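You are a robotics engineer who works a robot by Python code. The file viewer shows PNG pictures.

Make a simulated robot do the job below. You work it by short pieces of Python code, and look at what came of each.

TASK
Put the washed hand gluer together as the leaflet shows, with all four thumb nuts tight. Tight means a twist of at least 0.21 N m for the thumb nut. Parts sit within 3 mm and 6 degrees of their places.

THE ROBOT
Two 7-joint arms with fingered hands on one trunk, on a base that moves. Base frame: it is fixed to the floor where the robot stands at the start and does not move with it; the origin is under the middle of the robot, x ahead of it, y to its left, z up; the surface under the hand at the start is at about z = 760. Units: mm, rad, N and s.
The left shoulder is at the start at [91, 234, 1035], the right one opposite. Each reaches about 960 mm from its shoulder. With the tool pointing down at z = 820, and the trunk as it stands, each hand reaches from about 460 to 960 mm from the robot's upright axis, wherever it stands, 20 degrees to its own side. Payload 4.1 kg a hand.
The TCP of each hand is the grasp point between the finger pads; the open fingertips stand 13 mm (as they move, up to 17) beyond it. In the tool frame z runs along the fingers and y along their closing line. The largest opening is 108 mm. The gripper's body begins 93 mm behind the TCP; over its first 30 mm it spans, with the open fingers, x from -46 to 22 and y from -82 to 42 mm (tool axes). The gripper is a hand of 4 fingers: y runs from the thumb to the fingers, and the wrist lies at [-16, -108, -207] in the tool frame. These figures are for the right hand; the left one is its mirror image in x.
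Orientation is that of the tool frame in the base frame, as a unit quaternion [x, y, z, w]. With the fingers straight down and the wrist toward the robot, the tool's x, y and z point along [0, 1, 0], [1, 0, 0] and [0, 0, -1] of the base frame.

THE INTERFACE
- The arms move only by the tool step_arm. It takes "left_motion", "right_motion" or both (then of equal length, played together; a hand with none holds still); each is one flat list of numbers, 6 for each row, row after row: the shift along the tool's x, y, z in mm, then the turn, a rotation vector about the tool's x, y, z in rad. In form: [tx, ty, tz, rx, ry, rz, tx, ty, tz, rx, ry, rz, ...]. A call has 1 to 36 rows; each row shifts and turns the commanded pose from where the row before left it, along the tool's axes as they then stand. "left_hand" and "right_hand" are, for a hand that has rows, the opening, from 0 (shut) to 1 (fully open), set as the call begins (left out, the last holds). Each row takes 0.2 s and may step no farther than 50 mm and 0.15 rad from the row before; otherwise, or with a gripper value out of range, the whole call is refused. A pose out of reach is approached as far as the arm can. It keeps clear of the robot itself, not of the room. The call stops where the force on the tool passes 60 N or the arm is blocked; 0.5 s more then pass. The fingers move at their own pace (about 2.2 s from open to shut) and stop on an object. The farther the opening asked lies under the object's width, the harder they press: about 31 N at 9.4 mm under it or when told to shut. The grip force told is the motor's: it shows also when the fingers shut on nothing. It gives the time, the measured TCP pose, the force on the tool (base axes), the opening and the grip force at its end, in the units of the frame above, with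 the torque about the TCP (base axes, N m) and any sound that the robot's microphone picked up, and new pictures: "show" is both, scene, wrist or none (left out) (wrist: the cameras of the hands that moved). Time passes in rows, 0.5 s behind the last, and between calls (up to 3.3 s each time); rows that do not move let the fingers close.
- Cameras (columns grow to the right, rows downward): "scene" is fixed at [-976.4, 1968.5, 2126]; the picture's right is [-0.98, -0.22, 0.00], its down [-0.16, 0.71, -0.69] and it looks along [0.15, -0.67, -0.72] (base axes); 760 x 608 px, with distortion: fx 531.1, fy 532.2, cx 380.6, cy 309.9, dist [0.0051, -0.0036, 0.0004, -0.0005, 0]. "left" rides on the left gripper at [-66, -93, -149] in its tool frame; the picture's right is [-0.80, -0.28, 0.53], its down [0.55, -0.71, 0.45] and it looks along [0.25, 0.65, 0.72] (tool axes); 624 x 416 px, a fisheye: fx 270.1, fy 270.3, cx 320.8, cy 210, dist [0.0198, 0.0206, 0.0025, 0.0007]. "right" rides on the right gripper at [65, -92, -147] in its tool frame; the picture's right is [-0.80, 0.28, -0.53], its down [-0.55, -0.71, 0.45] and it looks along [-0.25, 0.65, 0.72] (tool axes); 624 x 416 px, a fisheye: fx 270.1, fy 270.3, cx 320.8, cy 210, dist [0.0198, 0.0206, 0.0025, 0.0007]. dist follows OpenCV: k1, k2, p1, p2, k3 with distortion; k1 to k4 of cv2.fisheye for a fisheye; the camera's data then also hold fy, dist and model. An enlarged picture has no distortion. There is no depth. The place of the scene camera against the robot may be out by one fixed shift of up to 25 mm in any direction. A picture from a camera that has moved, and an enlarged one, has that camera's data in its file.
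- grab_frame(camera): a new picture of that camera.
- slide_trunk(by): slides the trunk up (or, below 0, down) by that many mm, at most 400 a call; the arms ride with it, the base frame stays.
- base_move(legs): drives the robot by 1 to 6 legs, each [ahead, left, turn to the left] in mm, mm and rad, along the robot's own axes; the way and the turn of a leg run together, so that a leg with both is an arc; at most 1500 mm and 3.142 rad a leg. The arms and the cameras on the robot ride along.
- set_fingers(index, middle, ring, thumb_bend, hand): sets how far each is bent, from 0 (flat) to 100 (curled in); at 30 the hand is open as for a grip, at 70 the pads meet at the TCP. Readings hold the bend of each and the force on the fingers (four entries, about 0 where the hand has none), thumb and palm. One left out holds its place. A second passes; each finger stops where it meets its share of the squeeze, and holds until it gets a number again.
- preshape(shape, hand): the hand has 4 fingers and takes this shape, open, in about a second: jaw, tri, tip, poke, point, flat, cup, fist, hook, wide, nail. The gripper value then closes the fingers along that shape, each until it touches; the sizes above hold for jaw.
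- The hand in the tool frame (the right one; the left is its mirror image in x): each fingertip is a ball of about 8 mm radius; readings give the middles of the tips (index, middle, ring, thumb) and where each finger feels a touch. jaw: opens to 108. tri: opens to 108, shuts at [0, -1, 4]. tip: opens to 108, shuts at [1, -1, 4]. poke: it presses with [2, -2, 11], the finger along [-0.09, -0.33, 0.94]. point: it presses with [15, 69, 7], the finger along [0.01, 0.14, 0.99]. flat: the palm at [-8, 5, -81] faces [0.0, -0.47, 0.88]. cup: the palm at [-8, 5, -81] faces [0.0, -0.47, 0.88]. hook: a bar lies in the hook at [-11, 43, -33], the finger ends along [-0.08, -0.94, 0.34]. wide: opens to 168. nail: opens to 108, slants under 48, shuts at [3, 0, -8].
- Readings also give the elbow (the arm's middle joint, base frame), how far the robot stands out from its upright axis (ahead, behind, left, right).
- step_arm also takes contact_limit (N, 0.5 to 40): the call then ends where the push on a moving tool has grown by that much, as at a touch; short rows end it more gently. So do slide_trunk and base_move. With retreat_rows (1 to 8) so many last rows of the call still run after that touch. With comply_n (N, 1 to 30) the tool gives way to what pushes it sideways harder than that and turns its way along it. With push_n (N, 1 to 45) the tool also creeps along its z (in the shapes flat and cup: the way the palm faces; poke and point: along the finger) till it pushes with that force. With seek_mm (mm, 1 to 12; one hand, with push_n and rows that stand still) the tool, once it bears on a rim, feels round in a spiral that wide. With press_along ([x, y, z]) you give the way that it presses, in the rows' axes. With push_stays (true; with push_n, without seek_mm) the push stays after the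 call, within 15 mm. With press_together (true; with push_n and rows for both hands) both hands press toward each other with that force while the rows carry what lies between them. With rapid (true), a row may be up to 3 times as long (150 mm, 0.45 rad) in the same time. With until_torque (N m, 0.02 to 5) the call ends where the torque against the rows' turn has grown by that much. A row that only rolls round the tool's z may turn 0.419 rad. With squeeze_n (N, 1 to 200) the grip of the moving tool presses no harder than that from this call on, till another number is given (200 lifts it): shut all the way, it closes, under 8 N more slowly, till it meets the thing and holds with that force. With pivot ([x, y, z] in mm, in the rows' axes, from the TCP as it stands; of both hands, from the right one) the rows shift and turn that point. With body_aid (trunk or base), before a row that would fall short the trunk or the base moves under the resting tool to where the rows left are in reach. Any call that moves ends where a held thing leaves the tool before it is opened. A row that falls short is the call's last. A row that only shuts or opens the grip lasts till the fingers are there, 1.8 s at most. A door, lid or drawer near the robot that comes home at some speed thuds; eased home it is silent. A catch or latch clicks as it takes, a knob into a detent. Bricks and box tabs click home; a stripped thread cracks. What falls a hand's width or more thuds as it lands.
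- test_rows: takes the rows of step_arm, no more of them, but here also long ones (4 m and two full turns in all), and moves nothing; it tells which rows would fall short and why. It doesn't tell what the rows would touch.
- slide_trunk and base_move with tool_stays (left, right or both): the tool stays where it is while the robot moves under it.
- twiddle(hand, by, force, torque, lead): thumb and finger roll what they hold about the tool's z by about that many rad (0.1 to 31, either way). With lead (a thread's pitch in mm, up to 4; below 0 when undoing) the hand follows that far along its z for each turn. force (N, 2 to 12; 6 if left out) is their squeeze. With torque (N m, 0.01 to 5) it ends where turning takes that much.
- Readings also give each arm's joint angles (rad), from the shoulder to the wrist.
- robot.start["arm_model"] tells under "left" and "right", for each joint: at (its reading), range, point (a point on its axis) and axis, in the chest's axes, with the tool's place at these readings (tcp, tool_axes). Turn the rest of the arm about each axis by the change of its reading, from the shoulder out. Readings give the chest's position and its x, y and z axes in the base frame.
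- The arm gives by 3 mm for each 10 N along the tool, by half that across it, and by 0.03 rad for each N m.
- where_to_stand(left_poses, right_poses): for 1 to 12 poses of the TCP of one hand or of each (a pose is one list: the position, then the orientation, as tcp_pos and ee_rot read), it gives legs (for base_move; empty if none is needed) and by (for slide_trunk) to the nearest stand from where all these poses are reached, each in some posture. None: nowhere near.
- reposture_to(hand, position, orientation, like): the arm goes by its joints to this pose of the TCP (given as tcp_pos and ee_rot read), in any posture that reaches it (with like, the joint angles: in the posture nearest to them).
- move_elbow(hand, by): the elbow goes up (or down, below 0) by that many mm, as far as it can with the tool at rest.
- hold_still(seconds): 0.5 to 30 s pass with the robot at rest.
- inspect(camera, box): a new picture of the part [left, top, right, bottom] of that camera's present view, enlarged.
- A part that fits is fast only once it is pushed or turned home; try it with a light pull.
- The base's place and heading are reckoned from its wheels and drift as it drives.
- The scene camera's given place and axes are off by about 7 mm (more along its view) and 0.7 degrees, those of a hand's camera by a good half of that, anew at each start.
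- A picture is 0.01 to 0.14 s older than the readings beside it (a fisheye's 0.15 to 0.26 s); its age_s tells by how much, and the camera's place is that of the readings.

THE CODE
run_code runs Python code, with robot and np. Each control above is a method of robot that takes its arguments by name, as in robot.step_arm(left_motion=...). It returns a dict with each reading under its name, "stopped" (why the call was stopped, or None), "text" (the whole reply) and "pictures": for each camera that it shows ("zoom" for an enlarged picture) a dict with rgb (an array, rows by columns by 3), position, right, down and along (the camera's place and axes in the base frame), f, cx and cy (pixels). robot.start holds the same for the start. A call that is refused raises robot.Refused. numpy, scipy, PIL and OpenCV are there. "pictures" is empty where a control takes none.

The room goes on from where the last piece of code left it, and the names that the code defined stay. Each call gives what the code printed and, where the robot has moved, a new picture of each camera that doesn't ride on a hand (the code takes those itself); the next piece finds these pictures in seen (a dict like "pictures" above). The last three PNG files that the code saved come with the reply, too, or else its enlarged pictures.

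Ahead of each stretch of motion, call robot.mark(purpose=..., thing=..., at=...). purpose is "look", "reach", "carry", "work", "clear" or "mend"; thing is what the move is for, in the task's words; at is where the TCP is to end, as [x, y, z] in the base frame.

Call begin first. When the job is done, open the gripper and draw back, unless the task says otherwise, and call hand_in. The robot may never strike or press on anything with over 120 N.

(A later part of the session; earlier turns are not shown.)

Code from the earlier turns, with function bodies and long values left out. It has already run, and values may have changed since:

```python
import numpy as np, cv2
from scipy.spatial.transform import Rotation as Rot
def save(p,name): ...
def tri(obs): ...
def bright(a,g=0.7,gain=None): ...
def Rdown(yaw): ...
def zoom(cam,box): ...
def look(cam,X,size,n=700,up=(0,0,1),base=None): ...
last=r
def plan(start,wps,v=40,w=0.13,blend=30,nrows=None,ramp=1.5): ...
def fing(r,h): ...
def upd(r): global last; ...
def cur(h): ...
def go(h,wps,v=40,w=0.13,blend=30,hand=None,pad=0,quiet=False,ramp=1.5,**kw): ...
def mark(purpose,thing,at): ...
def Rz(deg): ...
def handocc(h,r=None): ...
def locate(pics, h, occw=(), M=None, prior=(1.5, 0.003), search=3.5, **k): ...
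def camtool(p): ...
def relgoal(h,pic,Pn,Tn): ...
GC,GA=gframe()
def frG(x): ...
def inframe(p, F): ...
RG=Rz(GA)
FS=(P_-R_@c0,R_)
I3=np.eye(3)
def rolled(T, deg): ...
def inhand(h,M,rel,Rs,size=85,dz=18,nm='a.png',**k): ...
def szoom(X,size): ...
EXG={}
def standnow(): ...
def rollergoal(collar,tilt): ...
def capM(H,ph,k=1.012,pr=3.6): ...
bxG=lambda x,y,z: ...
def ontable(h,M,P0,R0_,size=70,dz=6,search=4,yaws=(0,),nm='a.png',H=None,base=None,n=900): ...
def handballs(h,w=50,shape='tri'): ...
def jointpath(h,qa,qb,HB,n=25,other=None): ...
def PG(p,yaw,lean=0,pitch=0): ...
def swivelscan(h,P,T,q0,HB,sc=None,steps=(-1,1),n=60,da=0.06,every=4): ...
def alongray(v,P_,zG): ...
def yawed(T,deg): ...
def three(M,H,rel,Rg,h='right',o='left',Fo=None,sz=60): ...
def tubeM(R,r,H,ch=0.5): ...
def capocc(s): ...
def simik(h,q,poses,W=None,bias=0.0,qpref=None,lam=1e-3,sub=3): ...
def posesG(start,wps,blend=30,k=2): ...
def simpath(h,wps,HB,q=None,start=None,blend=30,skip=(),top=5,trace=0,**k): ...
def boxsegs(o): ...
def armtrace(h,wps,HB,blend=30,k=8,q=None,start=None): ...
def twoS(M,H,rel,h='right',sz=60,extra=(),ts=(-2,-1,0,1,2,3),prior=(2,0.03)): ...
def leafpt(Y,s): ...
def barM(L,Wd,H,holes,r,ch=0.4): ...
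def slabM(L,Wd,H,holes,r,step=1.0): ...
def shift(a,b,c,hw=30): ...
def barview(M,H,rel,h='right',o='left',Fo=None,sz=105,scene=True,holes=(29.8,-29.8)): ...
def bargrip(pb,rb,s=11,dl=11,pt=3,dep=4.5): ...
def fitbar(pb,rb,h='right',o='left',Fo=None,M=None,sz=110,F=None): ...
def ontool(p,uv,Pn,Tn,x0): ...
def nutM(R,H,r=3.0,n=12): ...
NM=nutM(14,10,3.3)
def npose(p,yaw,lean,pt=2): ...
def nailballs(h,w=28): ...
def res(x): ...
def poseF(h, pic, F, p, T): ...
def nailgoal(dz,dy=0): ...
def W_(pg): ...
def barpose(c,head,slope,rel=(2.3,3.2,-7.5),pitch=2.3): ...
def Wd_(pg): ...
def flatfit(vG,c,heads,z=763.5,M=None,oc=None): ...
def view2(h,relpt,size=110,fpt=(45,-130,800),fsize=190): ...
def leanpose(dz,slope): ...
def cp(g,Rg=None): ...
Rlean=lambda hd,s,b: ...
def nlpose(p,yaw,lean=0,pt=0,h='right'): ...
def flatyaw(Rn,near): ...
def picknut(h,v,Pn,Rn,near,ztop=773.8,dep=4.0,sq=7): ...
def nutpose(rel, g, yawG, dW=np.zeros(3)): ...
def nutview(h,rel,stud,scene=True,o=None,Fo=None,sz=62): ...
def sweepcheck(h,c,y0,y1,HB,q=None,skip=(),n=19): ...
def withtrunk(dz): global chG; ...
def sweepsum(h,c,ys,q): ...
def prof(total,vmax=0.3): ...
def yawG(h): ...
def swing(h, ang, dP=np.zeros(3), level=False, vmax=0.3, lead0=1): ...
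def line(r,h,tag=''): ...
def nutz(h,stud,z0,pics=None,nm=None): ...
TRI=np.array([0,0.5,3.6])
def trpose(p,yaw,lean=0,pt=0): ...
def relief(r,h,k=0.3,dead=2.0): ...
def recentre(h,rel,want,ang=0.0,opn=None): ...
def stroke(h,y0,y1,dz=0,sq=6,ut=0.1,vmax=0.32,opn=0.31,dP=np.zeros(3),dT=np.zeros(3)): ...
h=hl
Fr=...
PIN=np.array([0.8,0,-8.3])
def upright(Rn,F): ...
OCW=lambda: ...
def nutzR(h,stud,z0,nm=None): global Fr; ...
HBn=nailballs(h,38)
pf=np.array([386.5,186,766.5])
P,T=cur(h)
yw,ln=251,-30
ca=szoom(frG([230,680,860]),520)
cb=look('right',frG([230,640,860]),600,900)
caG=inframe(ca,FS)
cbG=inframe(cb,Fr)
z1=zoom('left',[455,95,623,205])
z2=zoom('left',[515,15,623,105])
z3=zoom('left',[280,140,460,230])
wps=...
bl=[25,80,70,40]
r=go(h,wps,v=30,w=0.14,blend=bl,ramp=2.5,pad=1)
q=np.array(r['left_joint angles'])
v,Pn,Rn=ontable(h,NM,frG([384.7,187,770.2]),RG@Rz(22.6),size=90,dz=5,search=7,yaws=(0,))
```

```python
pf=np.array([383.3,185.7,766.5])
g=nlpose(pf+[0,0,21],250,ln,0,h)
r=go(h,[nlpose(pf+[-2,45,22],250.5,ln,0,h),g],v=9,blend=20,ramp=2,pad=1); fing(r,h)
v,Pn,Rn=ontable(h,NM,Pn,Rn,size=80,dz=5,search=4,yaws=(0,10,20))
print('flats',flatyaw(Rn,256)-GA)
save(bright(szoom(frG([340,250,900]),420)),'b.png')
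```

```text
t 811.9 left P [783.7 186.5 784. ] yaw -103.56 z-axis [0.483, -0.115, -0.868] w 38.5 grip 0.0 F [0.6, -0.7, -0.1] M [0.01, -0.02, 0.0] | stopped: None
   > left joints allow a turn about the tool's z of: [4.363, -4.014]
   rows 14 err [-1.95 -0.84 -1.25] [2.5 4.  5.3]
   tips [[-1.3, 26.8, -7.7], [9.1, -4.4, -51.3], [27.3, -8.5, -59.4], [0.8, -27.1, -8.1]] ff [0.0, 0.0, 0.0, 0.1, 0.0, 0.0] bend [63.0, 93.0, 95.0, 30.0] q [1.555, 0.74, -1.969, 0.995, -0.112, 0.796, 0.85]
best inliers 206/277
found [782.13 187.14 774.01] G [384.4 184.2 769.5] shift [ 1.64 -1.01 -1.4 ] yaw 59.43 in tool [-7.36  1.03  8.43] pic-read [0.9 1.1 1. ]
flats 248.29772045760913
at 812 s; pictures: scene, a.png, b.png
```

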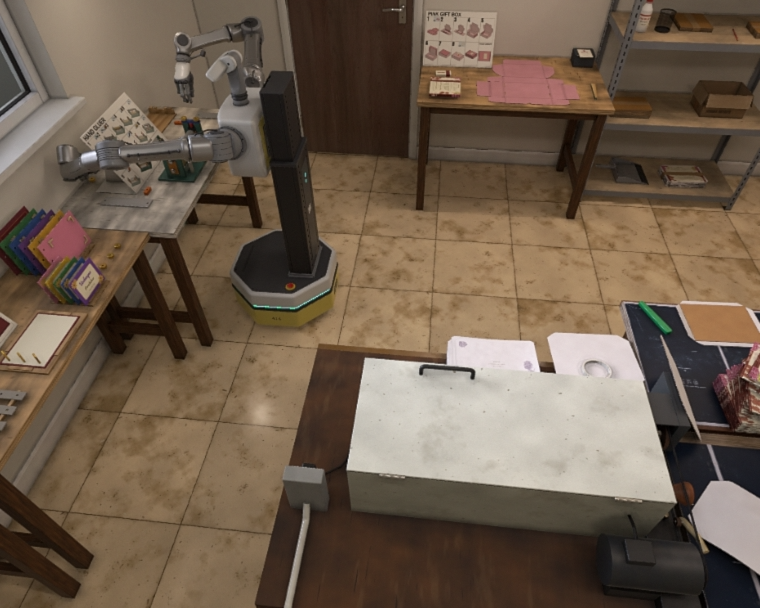

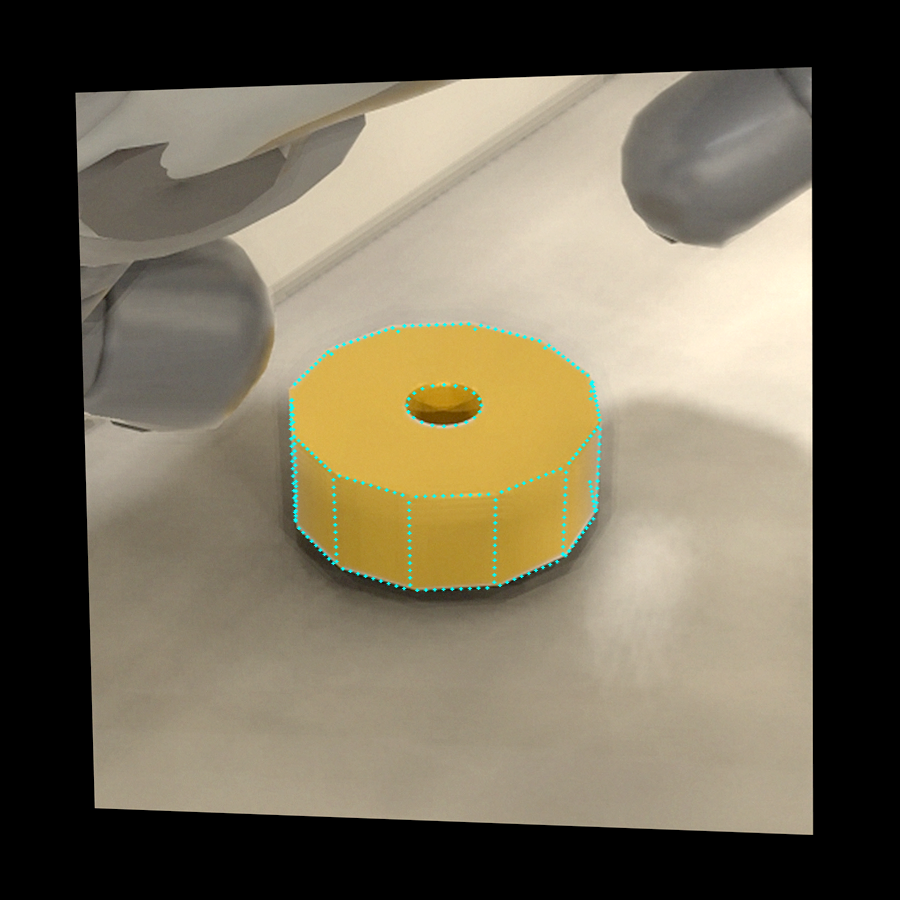

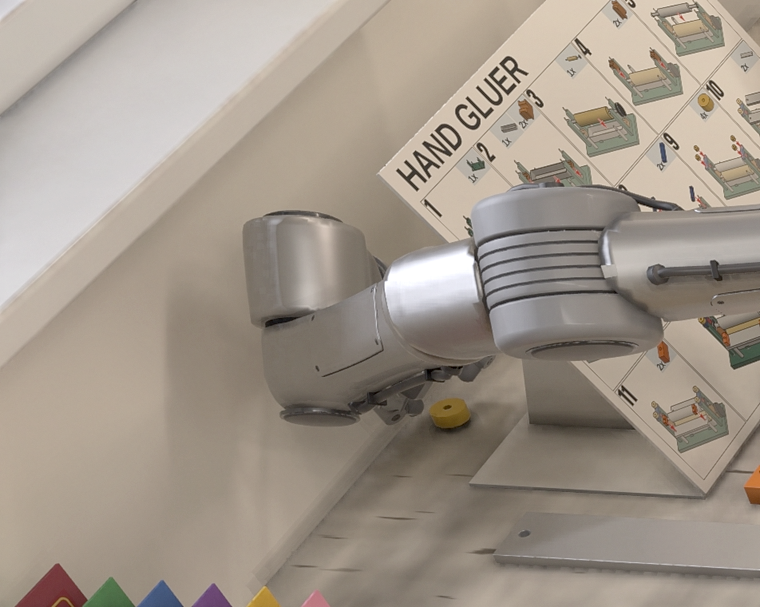

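```python
Tn=RG@rolled(Rdown(248.6),ln); pin=PIN*[-1,1,1]
gB=relgoal(h,v,Pn-[0,0,4.6]-Tn@pin,Tn); print(np.round(gB[0]-cur(h)[0],1))
r=go(h,[(gB[0]+[0,0,13],Tn),gB],v=4,w=0.03,blend=3,ramp=1.5,pad=1,contact_limit=3); fing(r,h); print(r.get('left_touch'))
v,Pn,Rn=ontable(h,NM,Pn,Rn,size=70,dz=5,search=4)
Pc,Tc=camtool(v); e=Pn-[0,0,4.2]-(Pc+Tc@pin); print('error W',np.round(e,1),'in tool',np.round(Tc.T@e,1))
```

```text
[  2.3  -1.7 -22.4]
t 813.9 left P [785.9 184.8 762.5] yaw -105.34 z-axis [0.483, -0.136, -0.865] w 38.7 grip 0.1 F [0.3, 0.2, 1.3] M [-0.01, 0.0, 0.01] | stopped: None
   > left joints allow a turn about the tool's z of: [4.189, -4.538]
   rows 9 err [ 0.   -0.01  0.86] [-7.6 -0.4 -1.9]
   tips [[-1.3, 26.8, -7.7], [9.1, -4.4, -51.3], [27.3, -8.5, -59.4], [0.8, -27.1, -8.1]] ff [0.7, 0.1, 0.0, 0.0, 0.0, 0.1] bend [63.0, 93.0, 95.0, 30.0] q [1.51, 0.707, -1.953, 0.937, -0.103, 0.826, 0.794]
[[-4.2, 24.1, 0.9], None, None, None]
best inliers 146/206
found [781.31 186.21 773.71] G [383.5 183.4 769.2] shift [-0.82 -0.93 -0.3 ] yaw 60.61 in tool [  0.54   1.57 -11.  ] pic-read [0.6 1.5 1.4]
error W [-0.6 -1.4 -1.2] in tool [-0.8  1.5  0.9]
at 814 s; pictures: scene, a.png
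```

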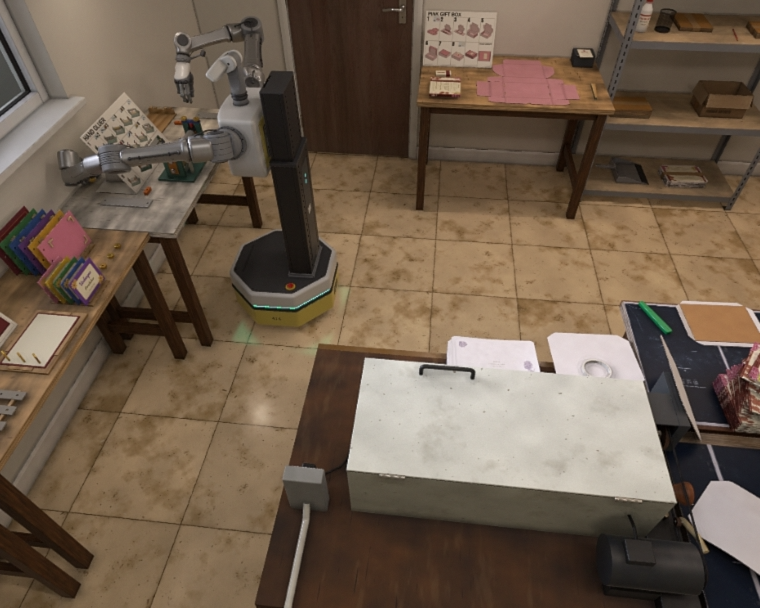

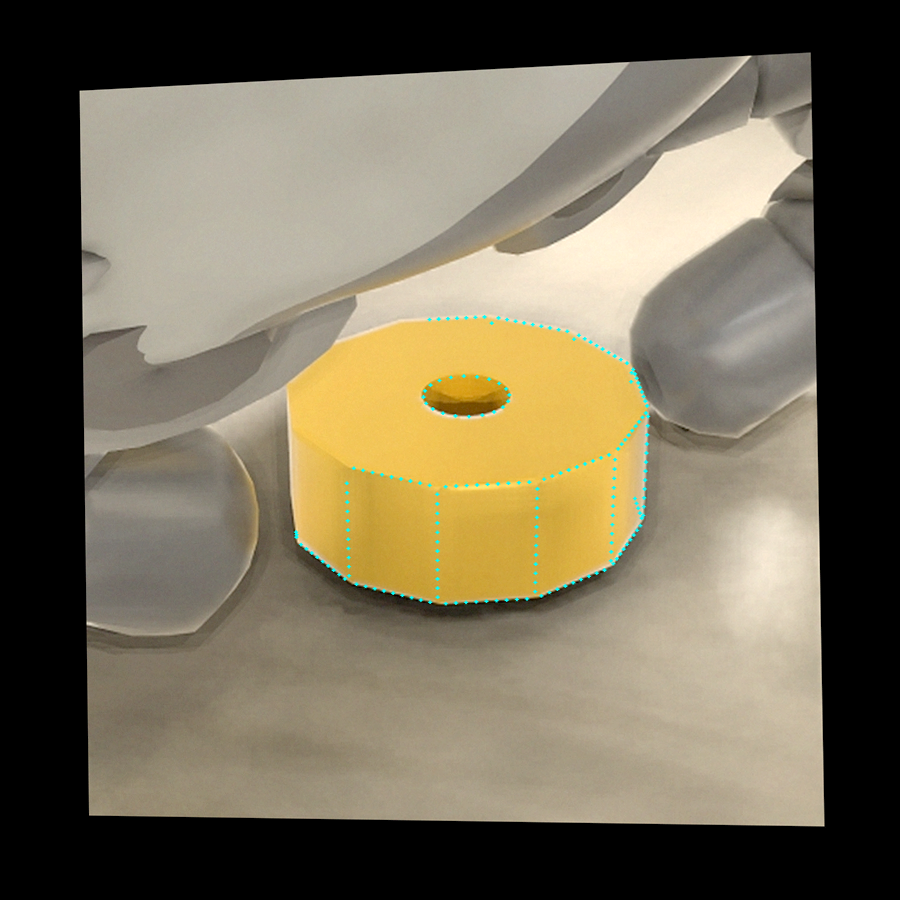

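```python
r=upd(robot.step_arm(left_motion=[0]*6*3,left_hand=0.0,squeeze_n=7)); line(r,h); fing(r,h); print(r.get('left_touch'))
v,Pn,Rn,rel_n=inhand(h,NM,Tc.T@(Pn-Pc)-[0,0.6,0],[Rn],size=70,dz=5)
def nutpose2(rel,g,dyaw,dW=np.zeros(3),T0=None):
    # the present hand attitude turned about the vertical, corrected so that the nut is upright
    T0=Rz(dyaw)@(cur(h)[1] if T0 is None else T0); n=T0@rel[1][:,2]; T_=Rot.from_rotvec(np.cross(n,[0,0,1])).as_matrix()@T0
    return frG(g)+dW-T_@rel[0],T_
st=(-29.8,134.8); P,T=cur(h); dW=np.array([-2.2,-3.0,0.0])
for dy in (-14,-30):
    wps=[(P+RG@[-1,0,14],T),nutpose2(rel_n,[378,270,790],0),nutpose2(rel_n,[340,342,793],0),nutpose2(rel_n,[130,345,850],dy*0.5),nutpose2(rel_n,[-10,230,965],dy),nutpose2(rel_n,[*st,955],dy,dW),nutpose2(rel_n,[*st,934.5],dy,dW)]
    bl=[8,40,60,80,50,12]
    q=simpath(h,wps,nailballs(h,23),blend=bl,top=8,skip=('table',))
armtrace(h,wps,nailballs(h,23),blend=bl,k=28)
```

```text
t 815.8 [786.4 185.1 763. ] yawG 248.5 tilt [27.7 -7.8] w 22.5 g 6.3 F [0.6, 0.3, 2.2] Mz 0.03 q6 0.83 
   tips [[-2.2, 19.5, -7.3], [8.4, -4.2, -58.8], [26.5, -7.1, -66.5], [0.3, -19.2, -9.6]] ff [6.3, 0.1, 0.0, 0.1, 3.8, 0.1] bend [70.0, 98.0, 100.0, 29.0] q [1.51, 0.703, -1.953, 0.932, -0.101, 0.829, 0.794]
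[[-3.1, 13.8, -4.0], None, None, [-1.0, -13.6, -9.4]]
best inliers 138/186
in tool [  1.1    1.62 -10.81] rot vs first [ 0.49 -0.08  1.99]
clear [(12.6, 'stud-1+1', 34, [-28, 131, 925]), (14.4, 'prop', 49, [388, 182, 758]), (15.1, 'wall', 37, [388, 182, 758]), (20.2, 'barL', 0, [-28, 131, 925]), (21.2, 'prop2', 49, [387, 192, 773]), (23.7, 'foot', 4, [388, 182, 758]), (28.2, 'sill', 56, [381, 259, 779]), (28.6, 'post-1+1', 0, [-28, 131, 925])] margin 0.13 err 0.0 [ 2.    1.31 -1.99  2.39 -0.67  0.37  1.49]
clear [(12.5, 'stud-1+1', 34, [-28, 129, 925]), (14.4, 'prop', 49, [388, 182, 758]), (15.1, 'wall', 37, [388, 182, 758]), (18.5, 'nLB', 37, [-28, 129, 925]), (19.6, 'barL', 0, [-28, 129, 925]), (21.2, 'prop2', 49, [387, 192, 773]), (23.7, 'foot', 4, [388, 182, 758]), (28.0, 'post-1+1', 0, [-28, 129, 925])] margin 0.22 err 0.0 [ 1.89  1.28 -1.88  2.3  -0.5   0.61  1.13]
[388 182 758] [ 1.5   0.69 -1.96  0.9  -0.1   0.84  0.79] arm [(35.3, 'wall'), (48.1, 'sill')] hand [(14.4, 'prop', 49), (15.1, 'wall', 37), (22.8, 'prop2', 49)]
[387 189 773] [ 1.52  0.72 -1.96  0.93 -0.1   0.85  0.8 ] arm [(33.8, 'sill'), (36.7, 'wall')] hand [(16.5, 'wall', 37), (17.2, 'prop', 49), (21.4, 'prop2', 49)]
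[369 295 781] [ 1.48  0.91 -1.94  0.99 -0.11  0.94  0.7 ] arm [(31.7, 'sill'), (56.2, 'wall')] hand [(26.9, 'foot', 3), (29.7, 'sill', 56), (34.7, 'wall', 37)]
[309 341 793] [ 1.49  1.11 -1.93  1.24 -0.18  0.92  0.66] arm [(32.6, 'cards'), (56.7, 'sill')] hand [(35.2, 'plateL', 3), (49.9, 'foot', 3), (54.8, 'sill', 56)]
[113 321 861] [ 1.65  1.5  -1.95  1.88 -0.41  0.91  0.72] arm [(68.9, 'cards'), (197.1, 'sill')] hand [(89.4, 'leaflet', 34), (93.1, 'orangeL', 0), (93.9, 'plateL', 0)]
[ -7 210 950] [ 1.88  1.5  -1.87  2.22 -0.46  0.88  1.  ] arm [(227.1, 'cards'), (228.5, 'leaflet')] hand [(64.5, 'stud-1+1', 3), (67.5, 'barL', 3), (70.8, 'nLB', 0)]
[-28 131 942] [ 1.92  1.3  -1.87  2.29 -0.48  0.64  1.14] arm [(188.4, 'nLB'), (197.3, 'stud+1+1')] hand [(28.2, 'stud-1+1', 34), (32.2, 'nLB', 37), (36.4, 'barL', 0)]
[-28 129 925] [ 1.89  1.28 -1.88  2.3  -0.5   0.61  1.13] arm [(175.4, 'nLB'), (184.4, 'stud+1+1')] hand [(12.5, 'stud-1+1', 34), (18.5, 'nLB', 37), (19.6, 'barL', 0)]
at 816 s; pictures: scene, a.png
```

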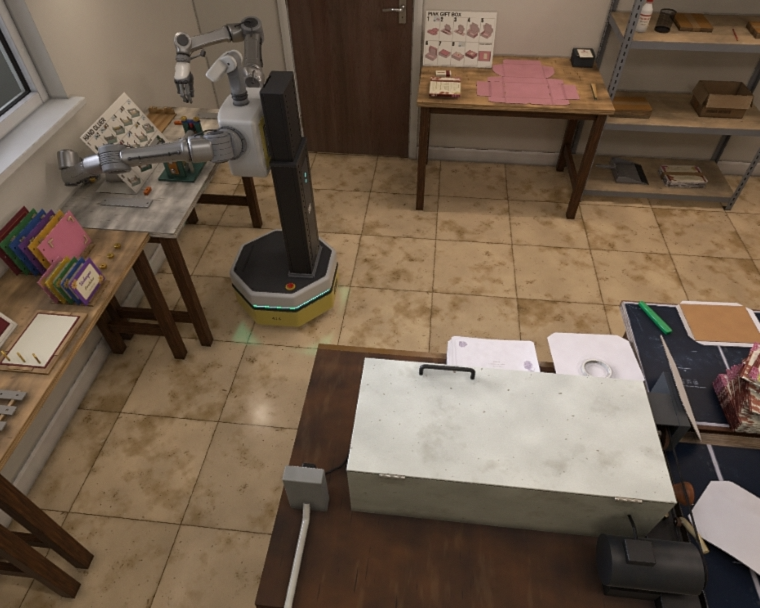

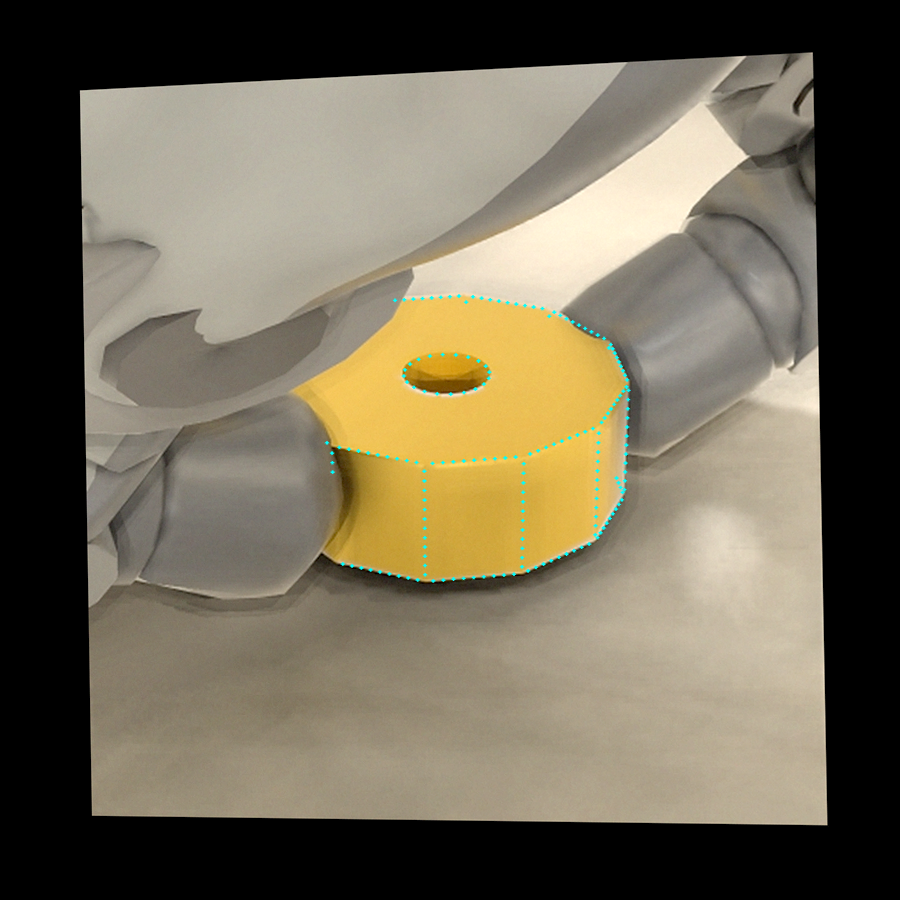

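```python
mark('carry','fourth thumb nut',nutpose2(rel_n,[*st,922],dy,dW)[0])
rows=np.vstack([plan(cur(h),wps[:3],v=18,w=0.08,blend=bl[:2],ramp=2.0)]); print(len(rows))
r=go(h,wps,v=26,w=0.08,blend=bl,ramp=4,pad=1); fing(r,h); print(r.get('left_touch'))
if not r['stopped']:
    a=look('right',frG([0,134.8,870]),170,900); Fr=locate([a],'right',occw=OCW()+handocc(h),prior=(1.5,0.002),quiet=True)
    vb,Pn,Rn,Fl=nutview(h,rel_n,st,scene=False,o='right',Fo=Fr)
```

```text
13
t 822.9 left P [376.1  89.  926. ] yaw -135.69 z-axis [0.349, -0.37, -0.861] w 22.7 grip 3.4 F [-0.7, 0.4, -1.2] M [0.02, -0.02, 0.0] | stopped: None
   > left joints allow a turn about the tool's z of: [2.967, -0.698]
   rows 33 err [-1.63  0.4  -3.16] [ 2.4  2.1 -6. ]
   tips [[-2.2, 19.5, -7.3], [9.2, -2.9, -58.1], [27.7, -6.2, -67.0], [0.3, -20.2, -8.9]] ff [2.7, 0.1, 0.0, 0.1, 2.8, 0.0] bend [70.0, 98.0, 100.0, 29.0] q [1.929, 1.285, -1.915, 2.309, -0.482, 0.6, 1.115]
[[-1.0, 13.2, -8.0], None, None, [-1.7, -13.2, -9.3]]
frame shift [-2.25 -2.5   0.7 ] sd [0.08 0.13 0.17] turn deg [ 0.09  0.09 -0.09] sd [0.05 0.05 0.02] inl 258/760
best inliers 121/179
best inliers 250/412
hand top [-30.93 134.61 931.87] foot-stud [-1.01 -0.05  3.57] tilt [-0.5 -0.6] in tool [  0.73   1.16 -11.21] yaw 4.1
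all top [-30.91 135.09 932.15] foot-stud [-0.95  0.48  3.85] tilt [-0.7 -0.8] in tool [  0.56   0.85 -11.64] yaw 2.7
at 823 s; pictures: scene, a.png
```

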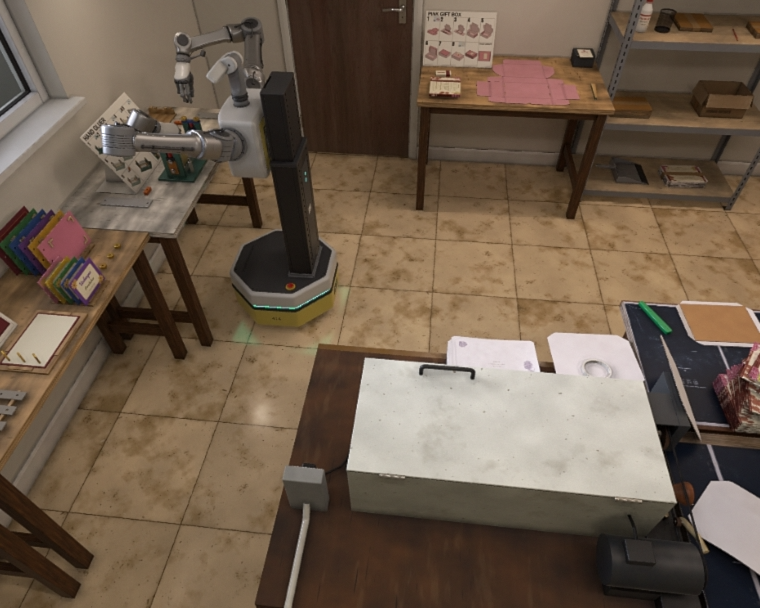

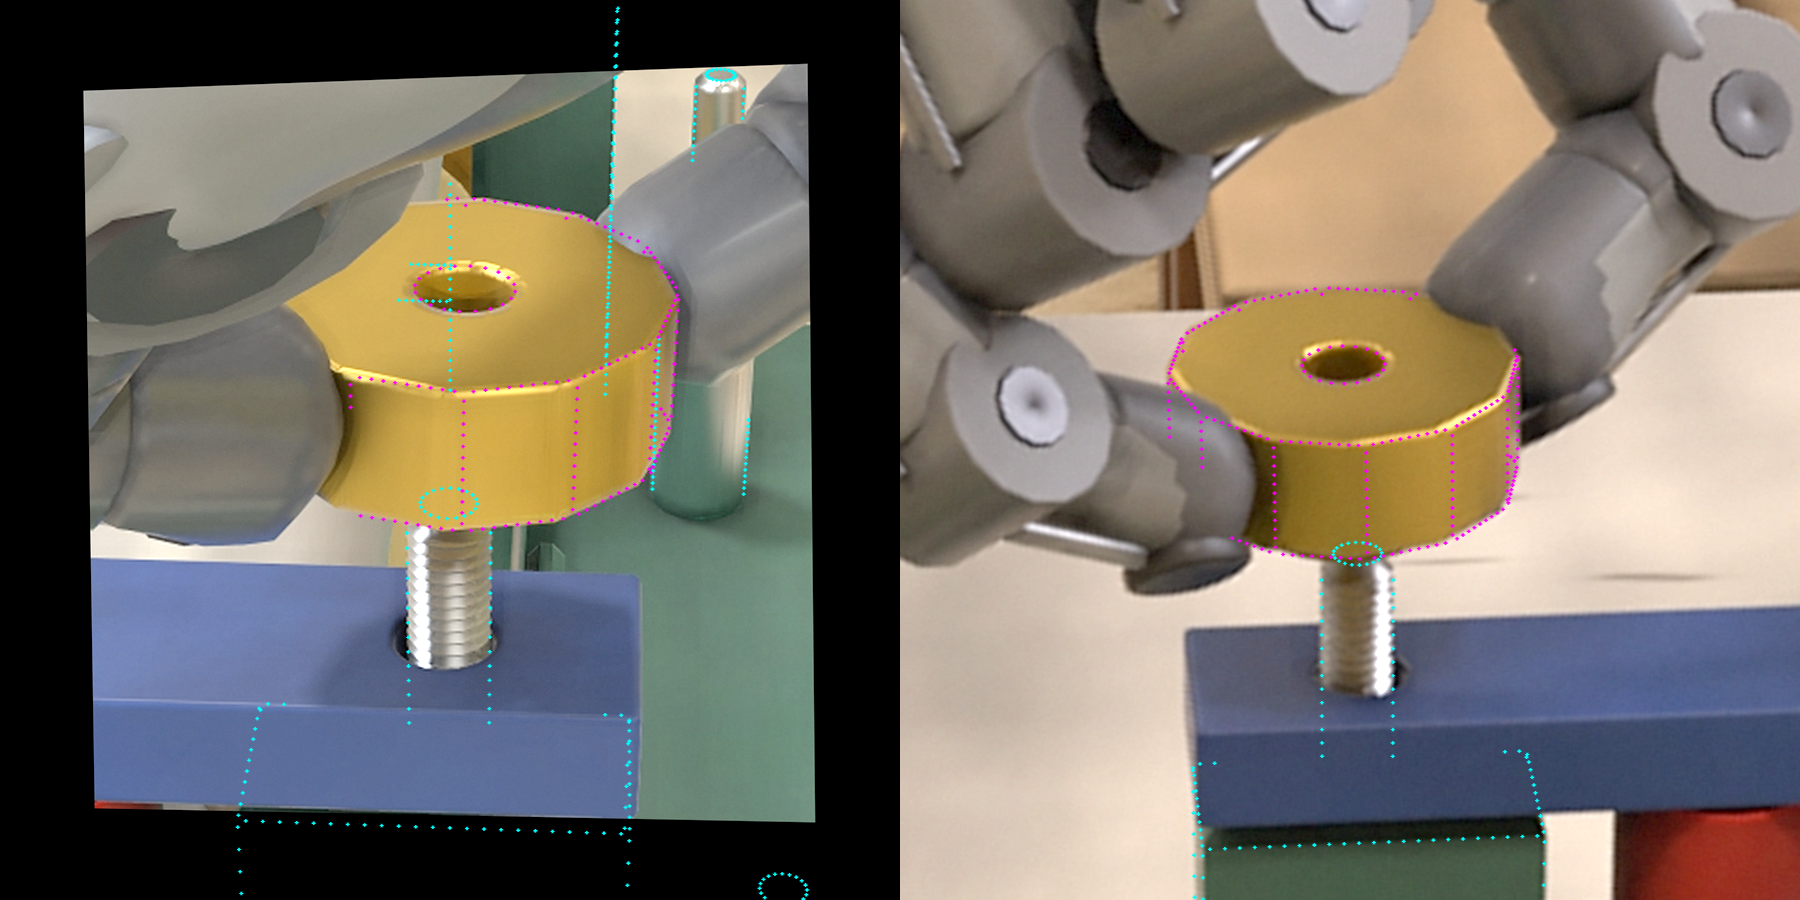

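```python
Pc,Tc=camtool(vb); rel_n=(Tc.T@(Pn-Pc),Tc.T@Rn)
P,T=cur(h); e=np.array([0.95,-0.3,0])
r=go(h,[(P+RG@(e+[0,0,-0.8]),T),(P+RG@(e+[0,0,-10.5]),T)],v=1.6,blend=0.5,ramp=1.5,pad=1,contact_limit=2.5); fing(r,h)
vb,Pn,Rn,Fl=nutview(h,rel_n,st,scene=False,o='right',Fo=Fr)
```

```text
t 825.4 left P [377.4  89.6 916.4] yaw -135.69 z-axis [0.349, -0.37, -0.861] w 22.5 grip 6.6 F [-1.4, -1.0, -0.7] M [0.04, 0.01, -0.01] | stopped: None
   > left joints allow a turn about the tool's z of: [2.967, -0.698]
   rows 10 err [0.33 0.79 0.9 ] [0. 0. 0.]
   tips [[-2.2, 19.5, -7.3], [8.8, -2.6, -59.0], [27.7, -6.2, -67.0], [0.4, -19.7, -9.4]] ff [4.9, 0.0, 0.1, 0.0, 3.2, 0.0] bend [70.0, 98.0, 100.0, 30.0] q [1.908, 1.276, -1.922, 2.307, -0.494, 0.585, 1.105]
frame shift [-0.61 -2.68  0.61] sd [0.1  0.23 0.17] turn deg [-0.1   0.08 -0.01] sd [0.14 0.06 0.02] inl 231/728
best inliers 126/178
best inliers 248/404
hand top [-30.12 135.67 922.46] foot-stud [-0.1   1.04 -5.84] tilt [-1.  -0.7] in tool [  0.21   1.18 -11.66] yaw 1.8
all top [-29.86 135.07 921.99] foot-stud [-0.15  0.37 -6.31] tilt [ 0.4 -0.4] in tool [  0.52   1.35 -10.93] yaw 1.5
at 825 s; pictures: scene, a.png
```

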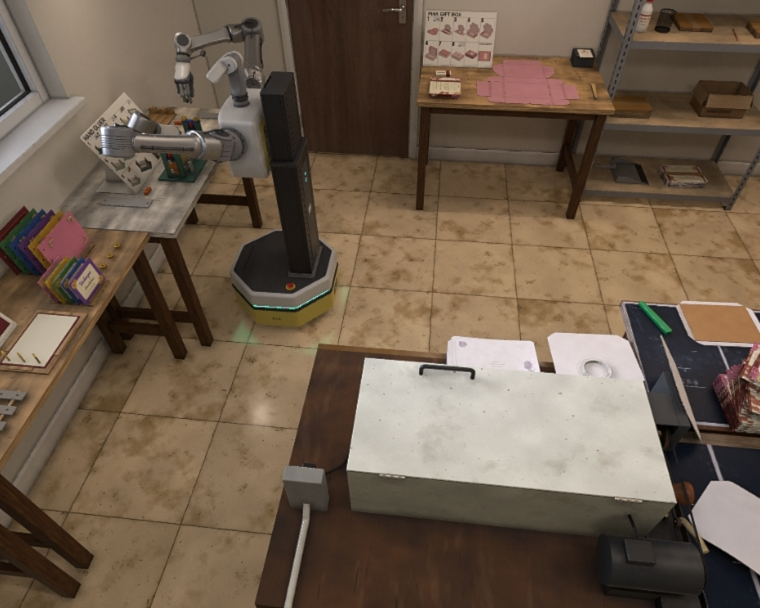

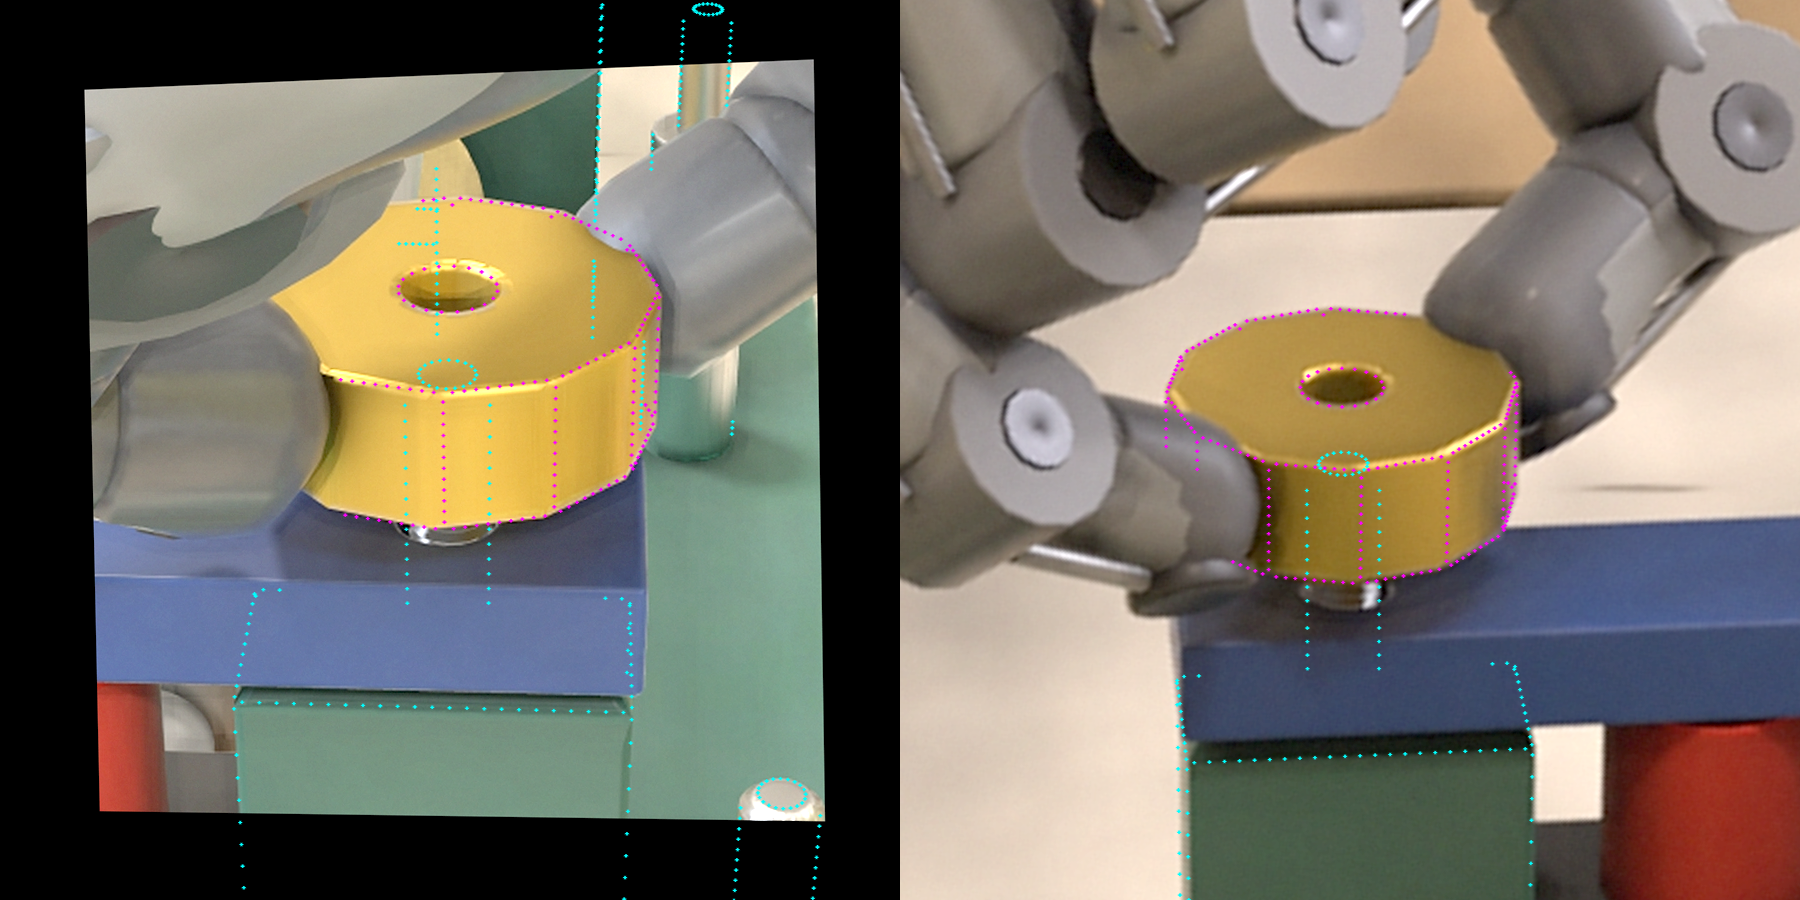

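```python
import inspect as _i
import glob
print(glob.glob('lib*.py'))
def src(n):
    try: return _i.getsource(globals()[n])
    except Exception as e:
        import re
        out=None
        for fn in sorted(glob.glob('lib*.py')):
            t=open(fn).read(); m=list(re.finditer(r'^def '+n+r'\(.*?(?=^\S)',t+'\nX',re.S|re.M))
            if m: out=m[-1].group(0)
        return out
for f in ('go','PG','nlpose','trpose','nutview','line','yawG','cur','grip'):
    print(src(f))
print(PIN,TRI)
```

```text
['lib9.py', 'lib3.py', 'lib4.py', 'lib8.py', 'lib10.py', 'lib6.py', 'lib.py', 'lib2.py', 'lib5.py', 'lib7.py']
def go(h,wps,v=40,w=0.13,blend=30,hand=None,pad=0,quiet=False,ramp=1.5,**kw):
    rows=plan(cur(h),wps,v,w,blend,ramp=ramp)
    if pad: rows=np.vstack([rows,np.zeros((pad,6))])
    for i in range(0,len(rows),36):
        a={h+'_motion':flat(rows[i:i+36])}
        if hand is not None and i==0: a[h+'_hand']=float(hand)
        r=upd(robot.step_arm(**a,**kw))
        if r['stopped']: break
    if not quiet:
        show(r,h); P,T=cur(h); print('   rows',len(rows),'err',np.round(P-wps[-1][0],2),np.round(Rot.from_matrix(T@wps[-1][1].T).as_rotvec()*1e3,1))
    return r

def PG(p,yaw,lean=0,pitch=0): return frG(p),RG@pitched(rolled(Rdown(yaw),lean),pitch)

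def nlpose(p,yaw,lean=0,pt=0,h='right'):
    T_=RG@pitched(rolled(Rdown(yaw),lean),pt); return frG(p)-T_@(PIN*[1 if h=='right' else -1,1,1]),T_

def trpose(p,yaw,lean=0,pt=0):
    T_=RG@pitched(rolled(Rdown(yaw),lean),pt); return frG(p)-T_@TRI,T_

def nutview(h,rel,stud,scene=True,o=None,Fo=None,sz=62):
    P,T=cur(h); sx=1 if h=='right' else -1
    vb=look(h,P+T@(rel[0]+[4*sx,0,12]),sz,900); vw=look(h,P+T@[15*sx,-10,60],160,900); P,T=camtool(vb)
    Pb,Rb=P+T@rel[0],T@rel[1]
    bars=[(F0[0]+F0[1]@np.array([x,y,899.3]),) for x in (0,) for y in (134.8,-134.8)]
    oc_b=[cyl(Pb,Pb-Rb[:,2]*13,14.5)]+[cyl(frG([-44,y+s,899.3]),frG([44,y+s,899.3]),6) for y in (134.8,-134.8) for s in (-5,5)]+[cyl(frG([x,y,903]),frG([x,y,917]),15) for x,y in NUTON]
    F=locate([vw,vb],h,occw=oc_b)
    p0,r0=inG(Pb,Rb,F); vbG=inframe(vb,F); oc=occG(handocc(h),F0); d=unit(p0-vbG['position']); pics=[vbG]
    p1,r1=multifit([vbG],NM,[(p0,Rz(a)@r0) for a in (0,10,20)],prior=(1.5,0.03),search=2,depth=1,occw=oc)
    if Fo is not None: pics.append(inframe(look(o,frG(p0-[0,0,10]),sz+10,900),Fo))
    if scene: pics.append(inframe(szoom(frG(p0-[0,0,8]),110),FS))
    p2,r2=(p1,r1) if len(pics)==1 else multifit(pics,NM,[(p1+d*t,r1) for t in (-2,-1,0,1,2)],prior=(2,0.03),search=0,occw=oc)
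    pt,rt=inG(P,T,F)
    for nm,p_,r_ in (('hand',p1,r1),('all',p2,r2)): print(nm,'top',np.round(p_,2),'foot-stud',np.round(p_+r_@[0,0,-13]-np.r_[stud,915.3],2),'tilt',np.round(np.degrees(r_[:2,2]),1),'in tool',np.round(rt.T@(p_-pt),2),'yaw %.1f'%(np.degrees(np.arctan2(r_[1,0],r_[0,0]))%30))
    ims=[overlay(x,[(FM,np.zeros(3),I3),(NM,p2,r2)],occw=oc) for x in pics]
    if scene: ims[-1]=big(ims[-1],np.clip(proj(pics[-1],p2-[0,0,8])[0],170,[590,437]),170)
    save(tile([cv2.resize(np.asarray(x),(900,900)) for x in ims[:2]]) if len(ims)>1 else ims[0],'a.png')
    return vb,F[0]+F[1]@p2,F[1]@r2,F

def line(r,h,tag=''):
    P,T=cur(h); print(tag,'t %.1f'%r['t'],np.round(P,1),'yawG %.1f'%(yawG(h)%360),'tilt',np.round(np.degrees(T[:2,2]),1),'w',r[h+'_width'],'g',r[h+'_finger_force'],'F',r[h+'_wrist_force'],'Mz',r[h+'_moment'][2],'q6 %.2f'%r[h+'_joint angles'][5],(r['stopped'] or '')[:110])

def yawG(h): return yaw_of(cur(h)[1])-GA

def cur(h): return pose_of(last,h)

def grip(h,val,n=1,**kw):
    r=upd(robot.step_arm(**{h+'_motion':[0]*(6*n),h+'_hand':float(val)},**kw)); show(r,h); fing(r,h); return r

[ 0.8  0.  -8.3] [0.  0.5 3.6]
at 825 s; pictures: none, as the robot has not moved
```

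```python
line(last,'left'); line(last,'right'); fing(last,'left')
z=nutzR('left',st,922.1,'b.png')
vb,Pn,Rn,Fl=nutview('left',rel_n,st,scene=False,o='right',Fo=Fr)
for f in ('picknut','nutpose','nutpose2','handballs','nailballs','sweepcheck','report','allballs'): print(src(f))
```

```text
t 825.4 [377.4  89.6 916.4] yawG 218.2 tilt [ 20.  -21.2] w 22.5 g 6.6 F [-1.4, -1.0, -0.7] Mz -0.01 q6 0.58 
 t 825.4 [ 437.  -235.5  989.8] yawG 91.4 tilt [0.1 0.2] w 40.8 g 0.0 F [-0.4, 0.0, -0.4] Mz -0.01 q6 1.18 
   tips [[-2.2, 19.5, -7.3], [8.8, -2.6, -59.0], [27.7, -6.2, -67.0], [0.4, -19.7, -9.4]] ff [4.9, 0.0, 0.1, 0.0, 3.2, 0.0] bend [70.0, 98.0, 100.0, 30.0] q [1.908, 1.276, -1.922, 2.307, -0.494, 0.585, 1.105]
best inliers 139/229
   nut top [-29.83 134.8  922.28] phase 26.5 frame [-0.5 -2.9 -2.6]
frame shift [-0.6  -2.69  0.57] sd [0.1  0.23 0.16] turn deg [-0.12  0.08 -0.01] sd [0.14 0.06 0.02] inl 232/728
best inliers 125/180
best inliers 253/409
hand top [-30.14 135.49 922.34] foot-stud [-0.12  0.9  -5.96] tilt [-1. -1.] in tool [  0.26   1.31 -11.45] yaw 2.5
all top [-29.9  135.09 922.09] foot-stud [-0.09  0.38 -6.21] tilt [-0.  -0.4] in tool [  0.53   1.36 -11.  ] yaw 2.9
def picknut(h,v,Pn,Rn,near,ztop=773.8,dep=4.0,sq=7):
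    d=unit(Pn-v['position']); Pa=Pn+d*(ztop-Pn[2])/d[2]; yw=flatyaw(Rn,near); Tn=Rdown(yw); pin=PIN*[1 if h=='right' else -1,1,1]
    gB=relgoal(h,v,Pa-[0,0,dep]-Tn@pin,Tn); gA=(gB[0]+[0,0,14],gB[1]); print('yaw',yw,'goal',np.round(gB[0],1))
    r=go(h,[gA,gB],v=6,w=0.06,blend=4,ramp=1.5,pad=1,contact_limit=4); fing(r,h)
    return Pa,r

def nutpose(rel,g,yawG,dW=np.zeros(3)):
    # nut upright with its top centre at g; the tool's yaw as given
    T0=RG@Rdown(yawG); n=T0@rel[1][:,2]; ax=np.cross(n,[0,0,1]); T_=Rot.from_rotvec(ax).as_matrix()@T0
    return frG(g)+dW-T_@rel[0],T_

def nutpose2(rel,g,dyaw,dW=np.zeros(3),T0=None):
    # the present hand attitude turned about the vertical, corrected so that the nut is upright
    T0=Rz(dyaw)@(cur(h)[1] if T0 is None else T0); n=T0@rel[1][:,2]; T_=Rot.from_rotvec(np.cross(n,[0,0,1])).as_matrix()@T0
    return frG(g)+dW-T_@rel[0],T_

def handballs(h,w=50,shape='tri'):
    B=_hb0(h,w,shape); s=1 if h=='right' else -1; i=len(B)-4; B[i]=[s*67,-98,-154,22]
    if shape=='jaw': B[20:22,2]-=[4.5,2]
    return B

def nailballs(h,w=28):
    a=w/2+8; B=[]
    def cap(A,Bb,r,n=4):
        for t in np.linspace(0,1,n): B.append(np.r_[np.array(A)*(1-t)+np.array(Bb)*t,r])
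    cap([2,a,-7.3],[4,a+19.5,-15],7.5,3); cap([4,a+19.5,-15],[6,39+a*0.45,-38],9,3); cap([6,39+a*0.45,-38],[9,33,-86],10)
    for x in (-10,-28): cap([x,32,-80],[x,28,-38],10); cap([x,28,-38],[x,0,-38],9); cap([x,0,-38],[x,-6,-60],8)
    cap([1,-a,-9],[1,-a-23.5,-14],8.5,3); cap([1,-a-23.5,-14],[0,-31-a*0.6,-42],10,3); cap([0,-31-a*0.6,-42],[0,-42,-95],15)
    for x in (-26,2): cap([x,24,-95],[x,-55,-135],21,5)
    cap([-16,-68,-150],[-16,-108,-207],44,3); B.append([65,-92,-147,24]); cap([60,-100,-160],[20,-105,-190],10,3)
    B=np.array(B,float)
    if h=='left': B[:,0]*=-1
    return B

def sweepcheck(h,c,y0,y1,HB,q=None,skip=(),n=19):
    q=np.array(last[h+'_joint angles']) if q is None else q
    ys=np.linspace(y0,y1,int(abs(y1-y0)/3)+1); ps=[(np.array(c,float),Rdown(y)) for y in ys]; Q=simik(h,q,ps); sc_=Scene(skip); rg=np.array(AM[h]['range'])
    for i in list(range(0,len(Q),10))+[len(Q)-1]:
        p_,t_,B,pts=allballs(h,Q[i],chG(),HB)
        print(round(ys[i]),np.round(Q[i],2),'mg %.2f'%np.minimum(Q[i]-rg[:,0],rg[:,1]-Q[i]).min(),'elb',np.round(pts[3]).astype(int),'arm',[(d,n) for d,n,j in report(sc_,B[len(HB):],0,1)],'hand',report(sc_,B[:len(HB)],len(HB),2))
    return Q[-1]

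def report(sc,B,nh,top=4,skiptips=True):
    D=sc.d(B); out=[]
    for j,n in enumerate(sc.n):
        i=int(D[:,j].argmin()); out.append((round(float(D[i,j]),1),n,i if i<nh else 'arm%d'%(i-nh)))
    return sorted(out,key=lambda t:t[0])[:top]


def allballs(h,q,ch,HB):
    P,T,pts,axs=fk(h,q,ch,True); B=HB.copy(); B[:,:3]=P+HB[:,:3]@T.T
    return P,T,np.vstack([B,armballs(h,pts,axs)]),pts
at 825 s; pictures: b.png, a.png
```

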